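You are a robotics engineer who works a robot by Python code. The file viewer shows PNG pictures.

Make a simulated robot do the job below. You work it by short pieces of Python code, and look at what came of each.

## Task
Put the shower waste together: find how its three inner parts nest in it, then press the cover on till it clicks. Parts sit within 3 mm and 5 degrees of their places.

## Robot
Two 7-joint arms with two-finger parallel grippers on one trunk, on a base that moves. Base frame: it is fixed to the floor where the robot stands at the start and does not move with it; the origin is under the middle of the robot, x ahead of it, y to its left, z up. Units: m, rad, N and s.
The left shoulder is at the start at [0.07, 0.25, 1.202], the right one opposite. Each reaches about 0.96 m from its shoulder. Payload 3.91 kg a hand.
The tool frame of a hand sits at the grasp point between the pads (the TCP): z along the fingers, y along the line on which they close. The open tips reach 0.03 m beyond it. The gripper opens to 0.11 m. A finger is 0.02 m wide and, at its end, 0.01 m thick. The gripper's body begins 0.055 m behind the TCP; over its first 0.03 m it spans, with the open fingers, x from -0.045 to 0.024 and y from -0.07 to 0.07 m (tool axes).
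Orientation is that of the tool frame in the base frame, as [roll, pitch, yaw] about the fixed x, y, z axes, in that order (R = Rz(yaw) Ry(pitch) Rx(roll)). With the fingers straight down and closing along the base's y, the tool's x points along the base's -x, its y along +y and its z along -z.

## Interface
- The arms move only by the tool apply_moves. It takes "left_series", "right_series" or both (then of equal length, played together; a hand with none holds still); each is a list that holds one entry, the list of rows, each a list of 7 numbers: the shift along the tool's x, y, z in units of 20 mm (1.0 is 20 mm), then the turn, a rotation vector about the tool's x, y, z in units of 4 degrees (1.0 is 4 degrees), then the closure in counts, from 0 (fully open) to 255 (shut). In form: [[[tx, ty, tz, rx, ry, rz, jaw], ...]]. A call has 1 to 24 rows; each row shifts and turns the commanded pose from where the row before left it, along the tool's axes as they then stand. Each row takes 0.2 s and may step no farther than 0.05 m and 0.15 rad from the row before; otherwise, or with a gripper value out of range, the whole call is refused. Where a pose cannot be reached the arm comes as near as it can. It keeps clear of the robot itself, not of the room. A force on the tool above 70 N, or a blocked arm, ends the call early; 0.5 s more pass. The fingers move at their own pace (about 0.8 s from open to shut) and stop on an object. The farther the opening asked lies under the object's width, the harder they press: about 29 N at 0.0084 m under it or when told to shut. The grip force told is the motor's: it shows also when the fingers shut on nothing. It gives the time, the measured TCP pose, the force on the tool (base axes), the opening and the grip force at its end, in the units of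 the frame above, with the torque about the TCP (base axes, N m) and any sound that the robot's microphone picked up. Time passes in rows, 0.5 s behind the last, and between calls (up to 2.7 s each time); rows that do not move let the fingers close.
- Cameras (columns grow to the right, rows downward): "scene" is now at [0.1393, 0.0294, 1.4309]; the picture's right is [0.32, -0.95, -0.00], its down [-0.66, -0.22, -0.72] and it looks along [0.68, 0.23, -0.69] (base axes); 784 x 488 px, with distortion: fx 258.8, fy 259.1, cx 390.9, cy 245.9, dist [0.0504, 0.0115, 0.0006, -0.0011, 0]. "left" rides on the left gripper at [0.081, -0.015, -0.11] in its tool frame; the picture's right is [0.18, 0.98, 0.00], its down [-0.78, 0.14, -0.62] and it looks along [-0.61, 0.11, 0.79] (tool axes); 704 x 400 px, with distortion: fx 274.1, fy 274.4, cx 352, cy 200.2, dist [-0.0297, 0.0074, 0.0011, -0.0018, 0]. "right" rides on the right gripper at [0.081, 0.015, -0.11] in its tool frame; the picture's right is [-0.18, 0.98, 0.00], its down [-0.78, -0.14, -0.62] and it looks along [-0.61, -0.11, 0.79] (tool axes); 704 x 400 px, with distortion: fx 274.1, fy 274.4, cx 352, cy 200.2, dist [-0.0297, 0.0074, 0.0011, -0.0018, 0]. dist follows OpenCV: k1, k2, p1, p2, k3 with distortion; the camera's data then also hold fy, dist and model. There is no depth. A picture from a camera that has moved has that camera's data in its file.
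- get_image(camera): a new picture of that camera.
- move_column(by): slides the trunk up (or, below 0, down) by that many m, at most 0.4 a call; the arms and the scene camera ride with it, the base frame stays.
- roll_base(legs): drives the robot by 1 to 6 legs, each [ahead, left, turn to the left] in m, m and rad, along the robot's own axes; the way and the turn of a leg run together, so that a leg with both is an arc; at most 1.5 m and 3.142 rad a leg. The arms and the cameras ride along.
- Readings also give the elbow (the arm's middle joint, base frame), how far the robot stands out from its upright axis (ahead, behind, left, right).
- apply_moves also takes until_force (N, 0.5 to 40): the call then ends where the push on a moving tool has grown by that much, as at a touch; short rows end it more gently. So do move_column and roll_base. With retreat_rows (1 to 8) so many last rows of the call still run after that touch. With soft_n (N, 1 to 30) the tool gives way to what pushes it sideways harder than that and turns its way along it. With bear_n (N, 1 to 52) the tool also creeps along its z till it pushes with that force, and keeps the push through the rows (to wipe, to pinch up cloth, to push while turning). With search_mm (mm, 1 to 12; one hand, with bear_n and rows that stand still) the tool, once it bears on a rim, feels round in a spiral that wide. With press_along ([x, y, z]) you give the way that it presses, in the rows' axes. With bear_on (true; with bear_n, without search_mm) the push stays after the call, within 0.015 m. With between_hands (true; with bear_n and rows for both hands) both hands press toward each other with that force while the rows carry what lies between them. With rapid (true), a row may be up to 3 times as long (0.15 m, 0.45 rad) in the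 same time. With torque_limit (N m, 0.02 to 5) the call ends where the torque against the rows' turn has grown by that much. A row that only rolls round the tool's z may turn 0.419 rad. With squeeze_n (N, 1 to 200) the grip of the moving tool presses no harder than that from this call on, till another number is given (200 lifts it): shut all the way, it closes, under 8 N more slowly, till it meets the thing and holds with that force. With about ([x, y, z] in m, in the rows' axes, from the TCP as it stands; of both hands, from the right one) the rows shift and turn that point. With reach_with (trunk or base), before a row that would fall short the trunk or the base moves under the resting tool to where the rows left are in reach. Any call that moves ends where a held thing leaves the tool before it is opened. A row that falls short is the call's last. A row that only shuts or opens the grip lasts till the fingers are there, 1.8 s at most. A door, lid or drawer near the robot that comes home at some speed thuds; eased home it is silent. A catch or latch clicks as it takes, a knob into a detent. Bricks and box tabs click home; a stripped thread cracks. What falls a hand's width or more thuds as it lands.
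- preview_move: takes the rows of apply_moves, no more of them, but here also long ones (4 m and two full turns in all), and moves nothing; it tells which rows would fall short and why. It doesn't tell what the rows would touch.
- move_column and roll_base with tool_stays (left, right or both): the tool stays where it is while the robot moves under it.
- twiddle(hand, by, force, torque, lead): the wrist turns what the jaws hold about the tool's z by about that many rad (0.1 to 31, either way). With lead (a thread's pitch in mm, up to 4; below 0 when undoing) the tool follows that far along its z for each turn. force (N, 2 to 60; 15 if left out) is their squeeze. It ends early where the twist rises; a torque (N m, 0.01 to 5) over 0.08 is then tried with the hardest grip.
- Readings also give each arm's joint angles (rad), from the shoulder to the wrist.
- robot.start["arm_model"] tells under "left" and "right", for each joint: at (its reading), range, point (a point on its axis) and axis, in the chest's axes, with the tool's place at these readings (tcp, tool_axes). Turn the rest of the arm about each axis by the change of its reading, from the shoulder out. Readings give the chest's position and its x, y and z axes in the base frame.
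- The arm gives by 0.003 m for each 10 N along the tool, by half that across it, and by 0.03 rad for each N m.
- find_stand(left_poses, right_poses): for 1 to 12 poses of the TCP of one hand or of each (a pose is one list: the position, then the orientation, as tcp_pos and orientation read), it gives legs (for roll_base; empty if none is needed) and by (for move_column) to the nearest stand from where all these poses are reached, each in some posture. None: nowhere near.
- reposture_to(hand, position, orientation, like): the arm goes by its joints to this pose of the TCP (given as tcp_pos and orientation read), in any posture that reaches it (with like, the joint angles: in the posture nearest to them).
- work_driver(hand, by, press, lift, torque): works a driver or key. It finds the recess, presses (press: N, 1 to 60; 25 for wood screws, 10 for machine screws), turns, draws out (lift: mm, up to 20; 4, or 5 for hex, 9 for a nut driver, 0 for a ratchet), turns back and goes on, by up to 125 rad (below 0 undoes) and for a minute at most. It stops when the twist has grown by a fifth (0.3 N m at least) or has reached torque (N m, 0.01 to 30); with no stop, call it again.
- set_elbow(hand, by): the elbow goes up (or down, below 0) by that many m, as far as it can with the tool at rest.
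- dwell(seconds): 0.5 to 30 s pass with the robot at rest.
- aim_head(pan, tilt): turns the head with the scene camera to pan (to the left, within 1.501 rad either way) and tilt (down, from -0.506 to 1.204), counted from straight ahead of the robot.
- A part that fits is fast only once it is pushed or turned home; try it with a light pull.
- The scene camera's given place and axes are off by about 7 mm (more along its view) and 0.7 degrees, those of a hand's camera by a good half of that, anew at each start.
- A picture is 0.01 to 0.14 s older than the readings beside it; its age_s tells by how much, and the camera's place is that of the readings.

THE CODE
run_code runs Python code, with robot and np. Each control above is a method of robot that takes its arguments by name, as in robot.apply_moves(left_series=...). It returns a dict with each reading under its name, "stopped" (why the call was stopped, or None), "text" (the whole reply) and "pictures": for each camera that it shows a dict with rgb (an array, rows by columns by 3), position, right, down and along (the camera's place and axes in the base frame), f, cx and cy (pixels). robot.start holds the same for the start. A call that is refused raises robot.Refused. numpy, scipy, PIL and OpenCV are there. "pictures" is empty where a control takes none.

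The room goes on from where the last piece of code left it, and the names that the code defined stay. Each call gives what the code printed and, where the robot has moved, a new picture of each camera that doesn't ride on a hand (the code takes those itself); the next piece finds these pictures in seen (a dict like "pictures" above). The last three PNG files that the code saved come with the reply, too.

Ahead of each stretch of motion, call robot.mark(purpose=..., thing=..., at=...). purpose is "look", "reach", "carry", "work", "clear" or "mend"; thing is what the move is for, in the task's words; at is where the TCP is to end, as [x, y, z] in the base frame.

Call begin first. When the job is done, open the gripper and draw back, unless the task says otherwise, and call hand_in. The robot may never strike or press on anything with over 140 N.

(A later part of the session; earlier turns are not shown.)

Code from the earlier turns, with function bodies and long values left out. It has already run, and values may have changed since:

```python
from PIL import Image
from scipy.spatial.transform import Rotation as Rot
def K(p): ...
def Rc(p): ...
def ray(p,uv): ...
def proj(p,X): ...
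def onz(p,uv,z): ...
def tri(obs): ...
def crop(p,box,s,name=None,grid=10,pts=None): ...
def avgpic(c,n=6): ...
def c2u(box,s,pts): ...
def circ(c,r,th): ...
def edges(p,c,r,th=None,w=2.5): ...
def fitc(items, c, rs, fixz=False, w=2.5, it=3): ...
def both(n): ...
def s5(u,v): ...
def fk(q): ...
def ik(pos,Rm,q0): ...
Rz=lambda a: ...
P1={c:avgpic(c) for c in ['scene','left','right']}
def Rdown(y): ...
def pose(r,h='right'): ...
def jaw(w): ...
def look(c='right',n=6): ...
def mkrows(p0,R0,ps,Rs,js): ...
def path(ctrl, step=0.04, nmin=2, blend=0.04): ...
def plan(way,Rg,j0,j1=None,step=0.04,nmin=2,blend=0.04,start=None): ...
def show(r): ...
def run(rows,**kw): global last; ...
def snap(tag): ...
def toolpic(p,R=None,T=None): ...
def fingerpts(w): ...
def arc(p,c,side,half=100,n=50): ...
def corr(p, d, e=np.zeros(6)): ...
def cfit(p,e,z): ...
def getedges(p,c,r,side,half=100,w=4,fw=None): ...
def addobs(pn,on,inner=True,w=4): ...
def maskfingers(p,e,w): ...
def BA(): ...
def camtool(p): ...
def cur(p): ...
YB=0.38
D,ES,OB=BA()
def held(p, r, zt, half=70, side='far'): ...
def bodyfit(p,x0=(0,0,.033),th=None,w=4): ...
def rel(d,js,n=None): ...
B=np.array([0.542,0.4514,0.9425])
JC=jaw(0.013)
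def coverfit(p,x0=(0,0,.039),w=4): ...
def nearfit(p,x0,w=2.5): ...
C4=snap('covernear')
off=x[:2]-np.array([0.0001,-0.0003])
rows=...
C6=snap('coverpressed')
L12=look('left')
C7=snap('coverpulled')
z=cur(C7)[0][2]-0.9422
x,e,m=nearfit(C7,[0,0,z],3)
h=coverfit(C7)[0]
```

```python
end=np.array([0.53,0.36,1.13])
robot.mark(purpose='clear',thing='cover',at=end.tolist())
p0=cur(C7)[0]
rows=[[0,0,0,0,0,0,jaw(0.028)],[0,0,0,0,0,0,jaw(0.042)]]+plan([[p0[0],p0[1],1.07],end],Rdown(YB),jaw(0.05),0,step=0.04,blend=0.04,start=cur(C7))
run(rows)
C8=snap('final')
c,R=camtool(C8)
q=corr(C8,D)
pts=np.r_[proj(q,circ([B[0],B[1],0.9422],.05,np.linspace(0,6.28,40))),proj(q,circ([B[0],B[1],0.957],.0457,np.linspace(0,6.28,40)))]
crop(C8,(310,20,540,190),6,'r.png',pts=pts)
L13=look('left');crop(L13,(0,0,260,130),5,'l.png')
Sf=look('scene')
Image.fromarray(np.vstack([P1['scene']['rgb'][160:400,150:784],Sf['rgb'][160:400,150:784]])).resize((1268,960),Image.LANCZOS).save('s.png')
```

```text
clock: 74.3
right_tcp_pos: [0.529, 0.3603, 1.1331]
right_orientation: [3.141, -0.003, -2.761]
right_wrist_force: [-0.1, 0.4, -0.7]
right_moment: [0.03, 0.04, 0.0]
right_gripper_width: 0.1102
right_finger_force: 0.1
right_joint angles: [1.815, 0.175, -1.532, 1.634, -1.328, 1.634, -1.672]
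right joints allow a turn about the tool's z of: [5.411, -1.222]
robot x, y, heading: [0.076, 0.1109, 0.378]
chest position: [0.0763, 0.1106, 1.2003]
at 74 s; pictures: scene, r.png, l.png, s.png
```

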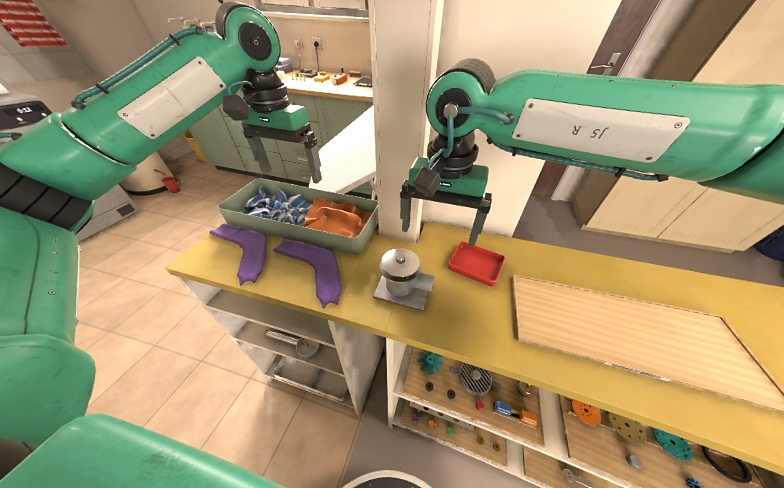

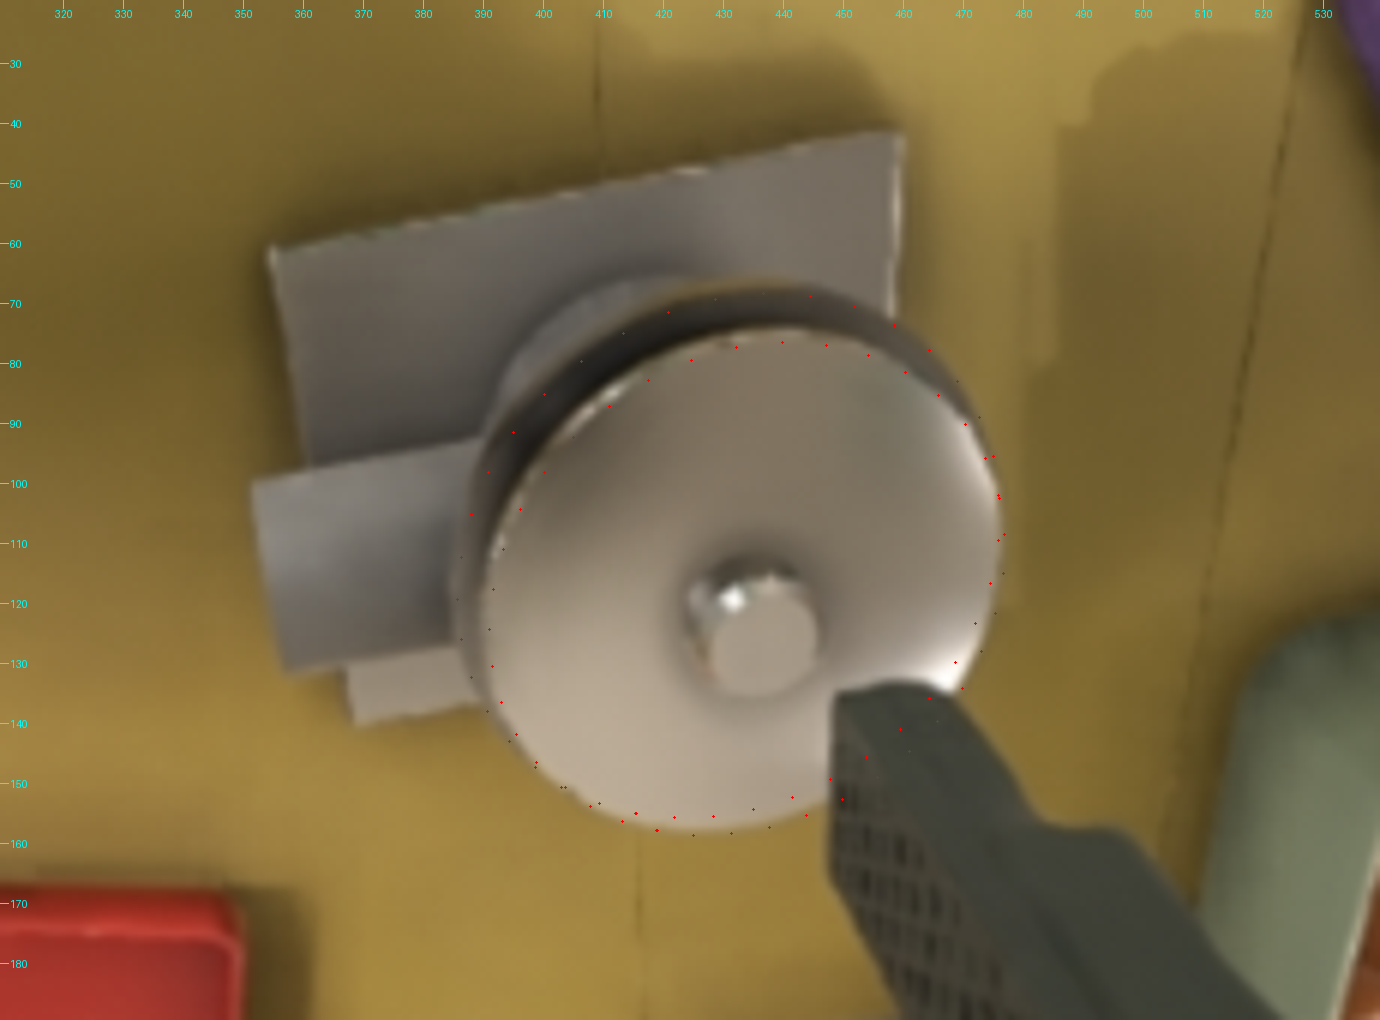

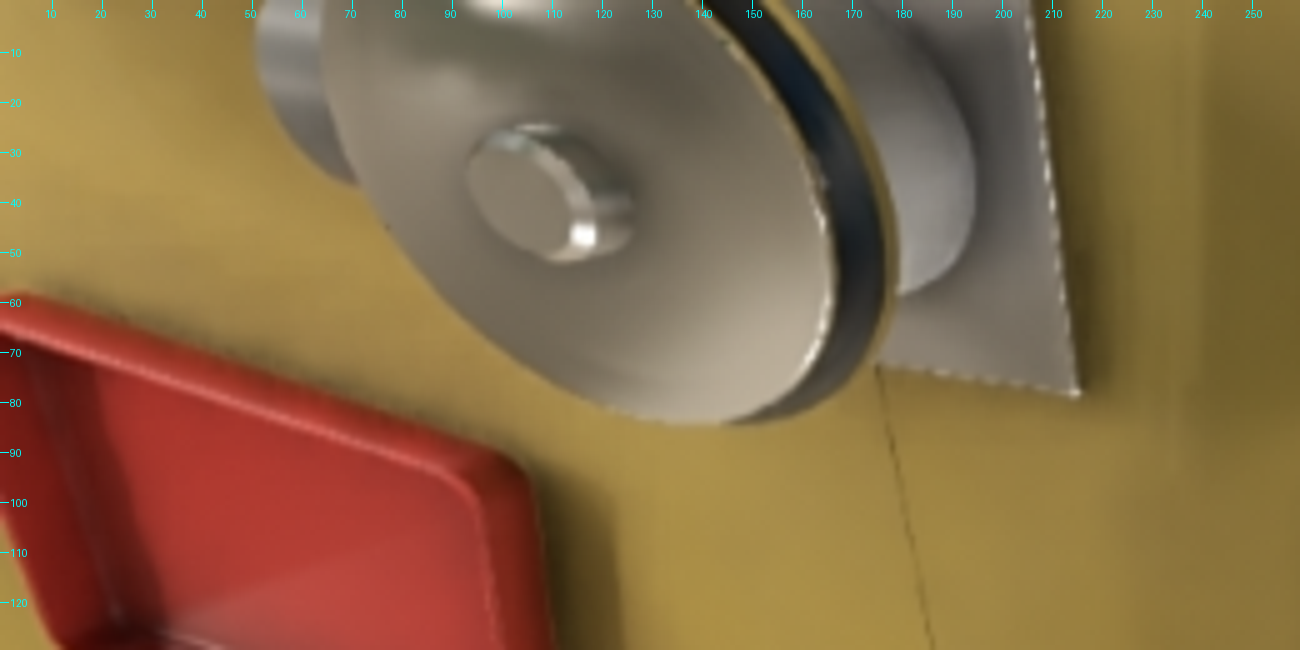

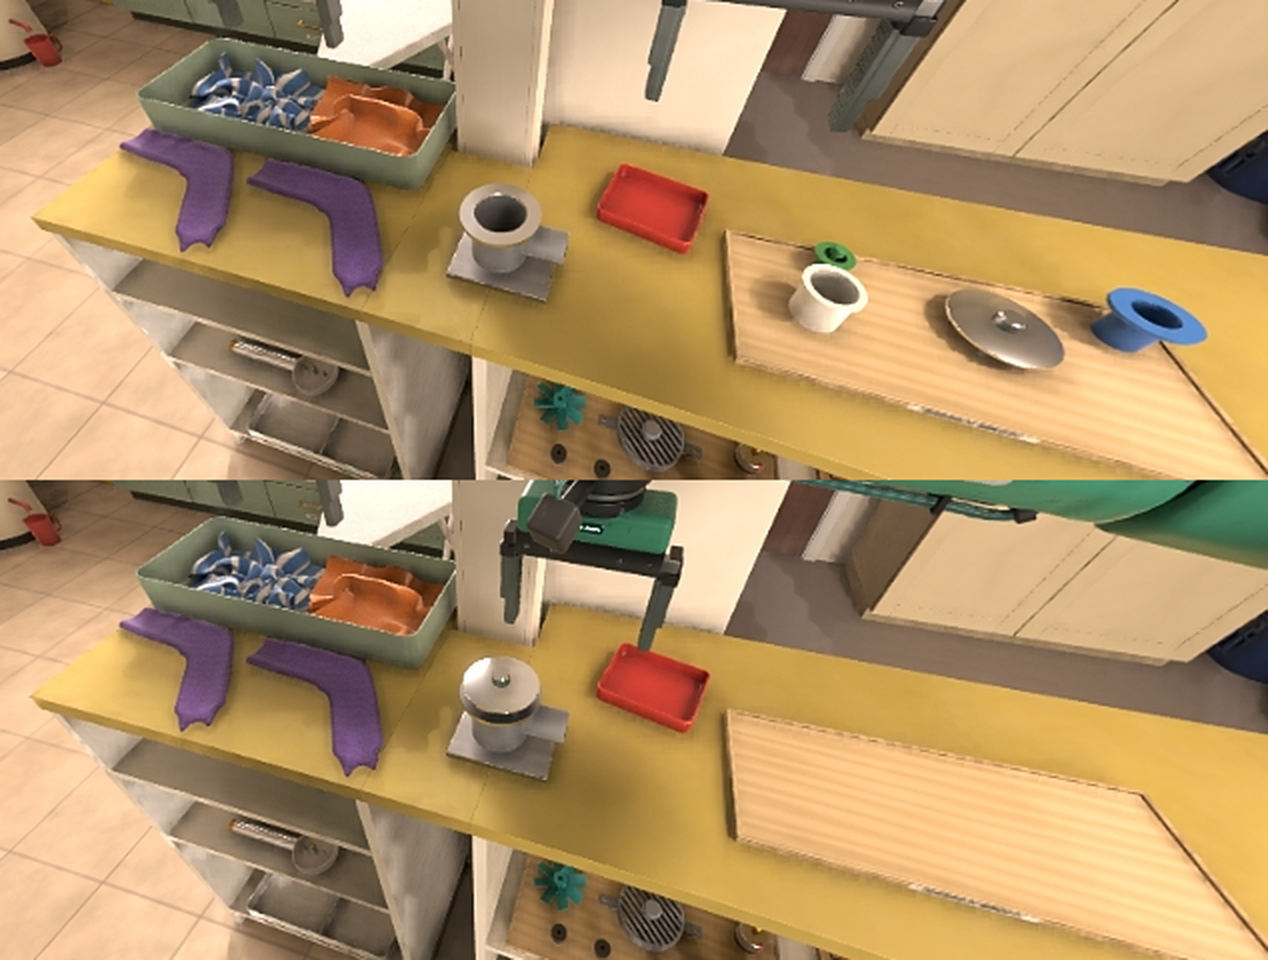

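Request:
hand_in()

```text
Handed in.
```

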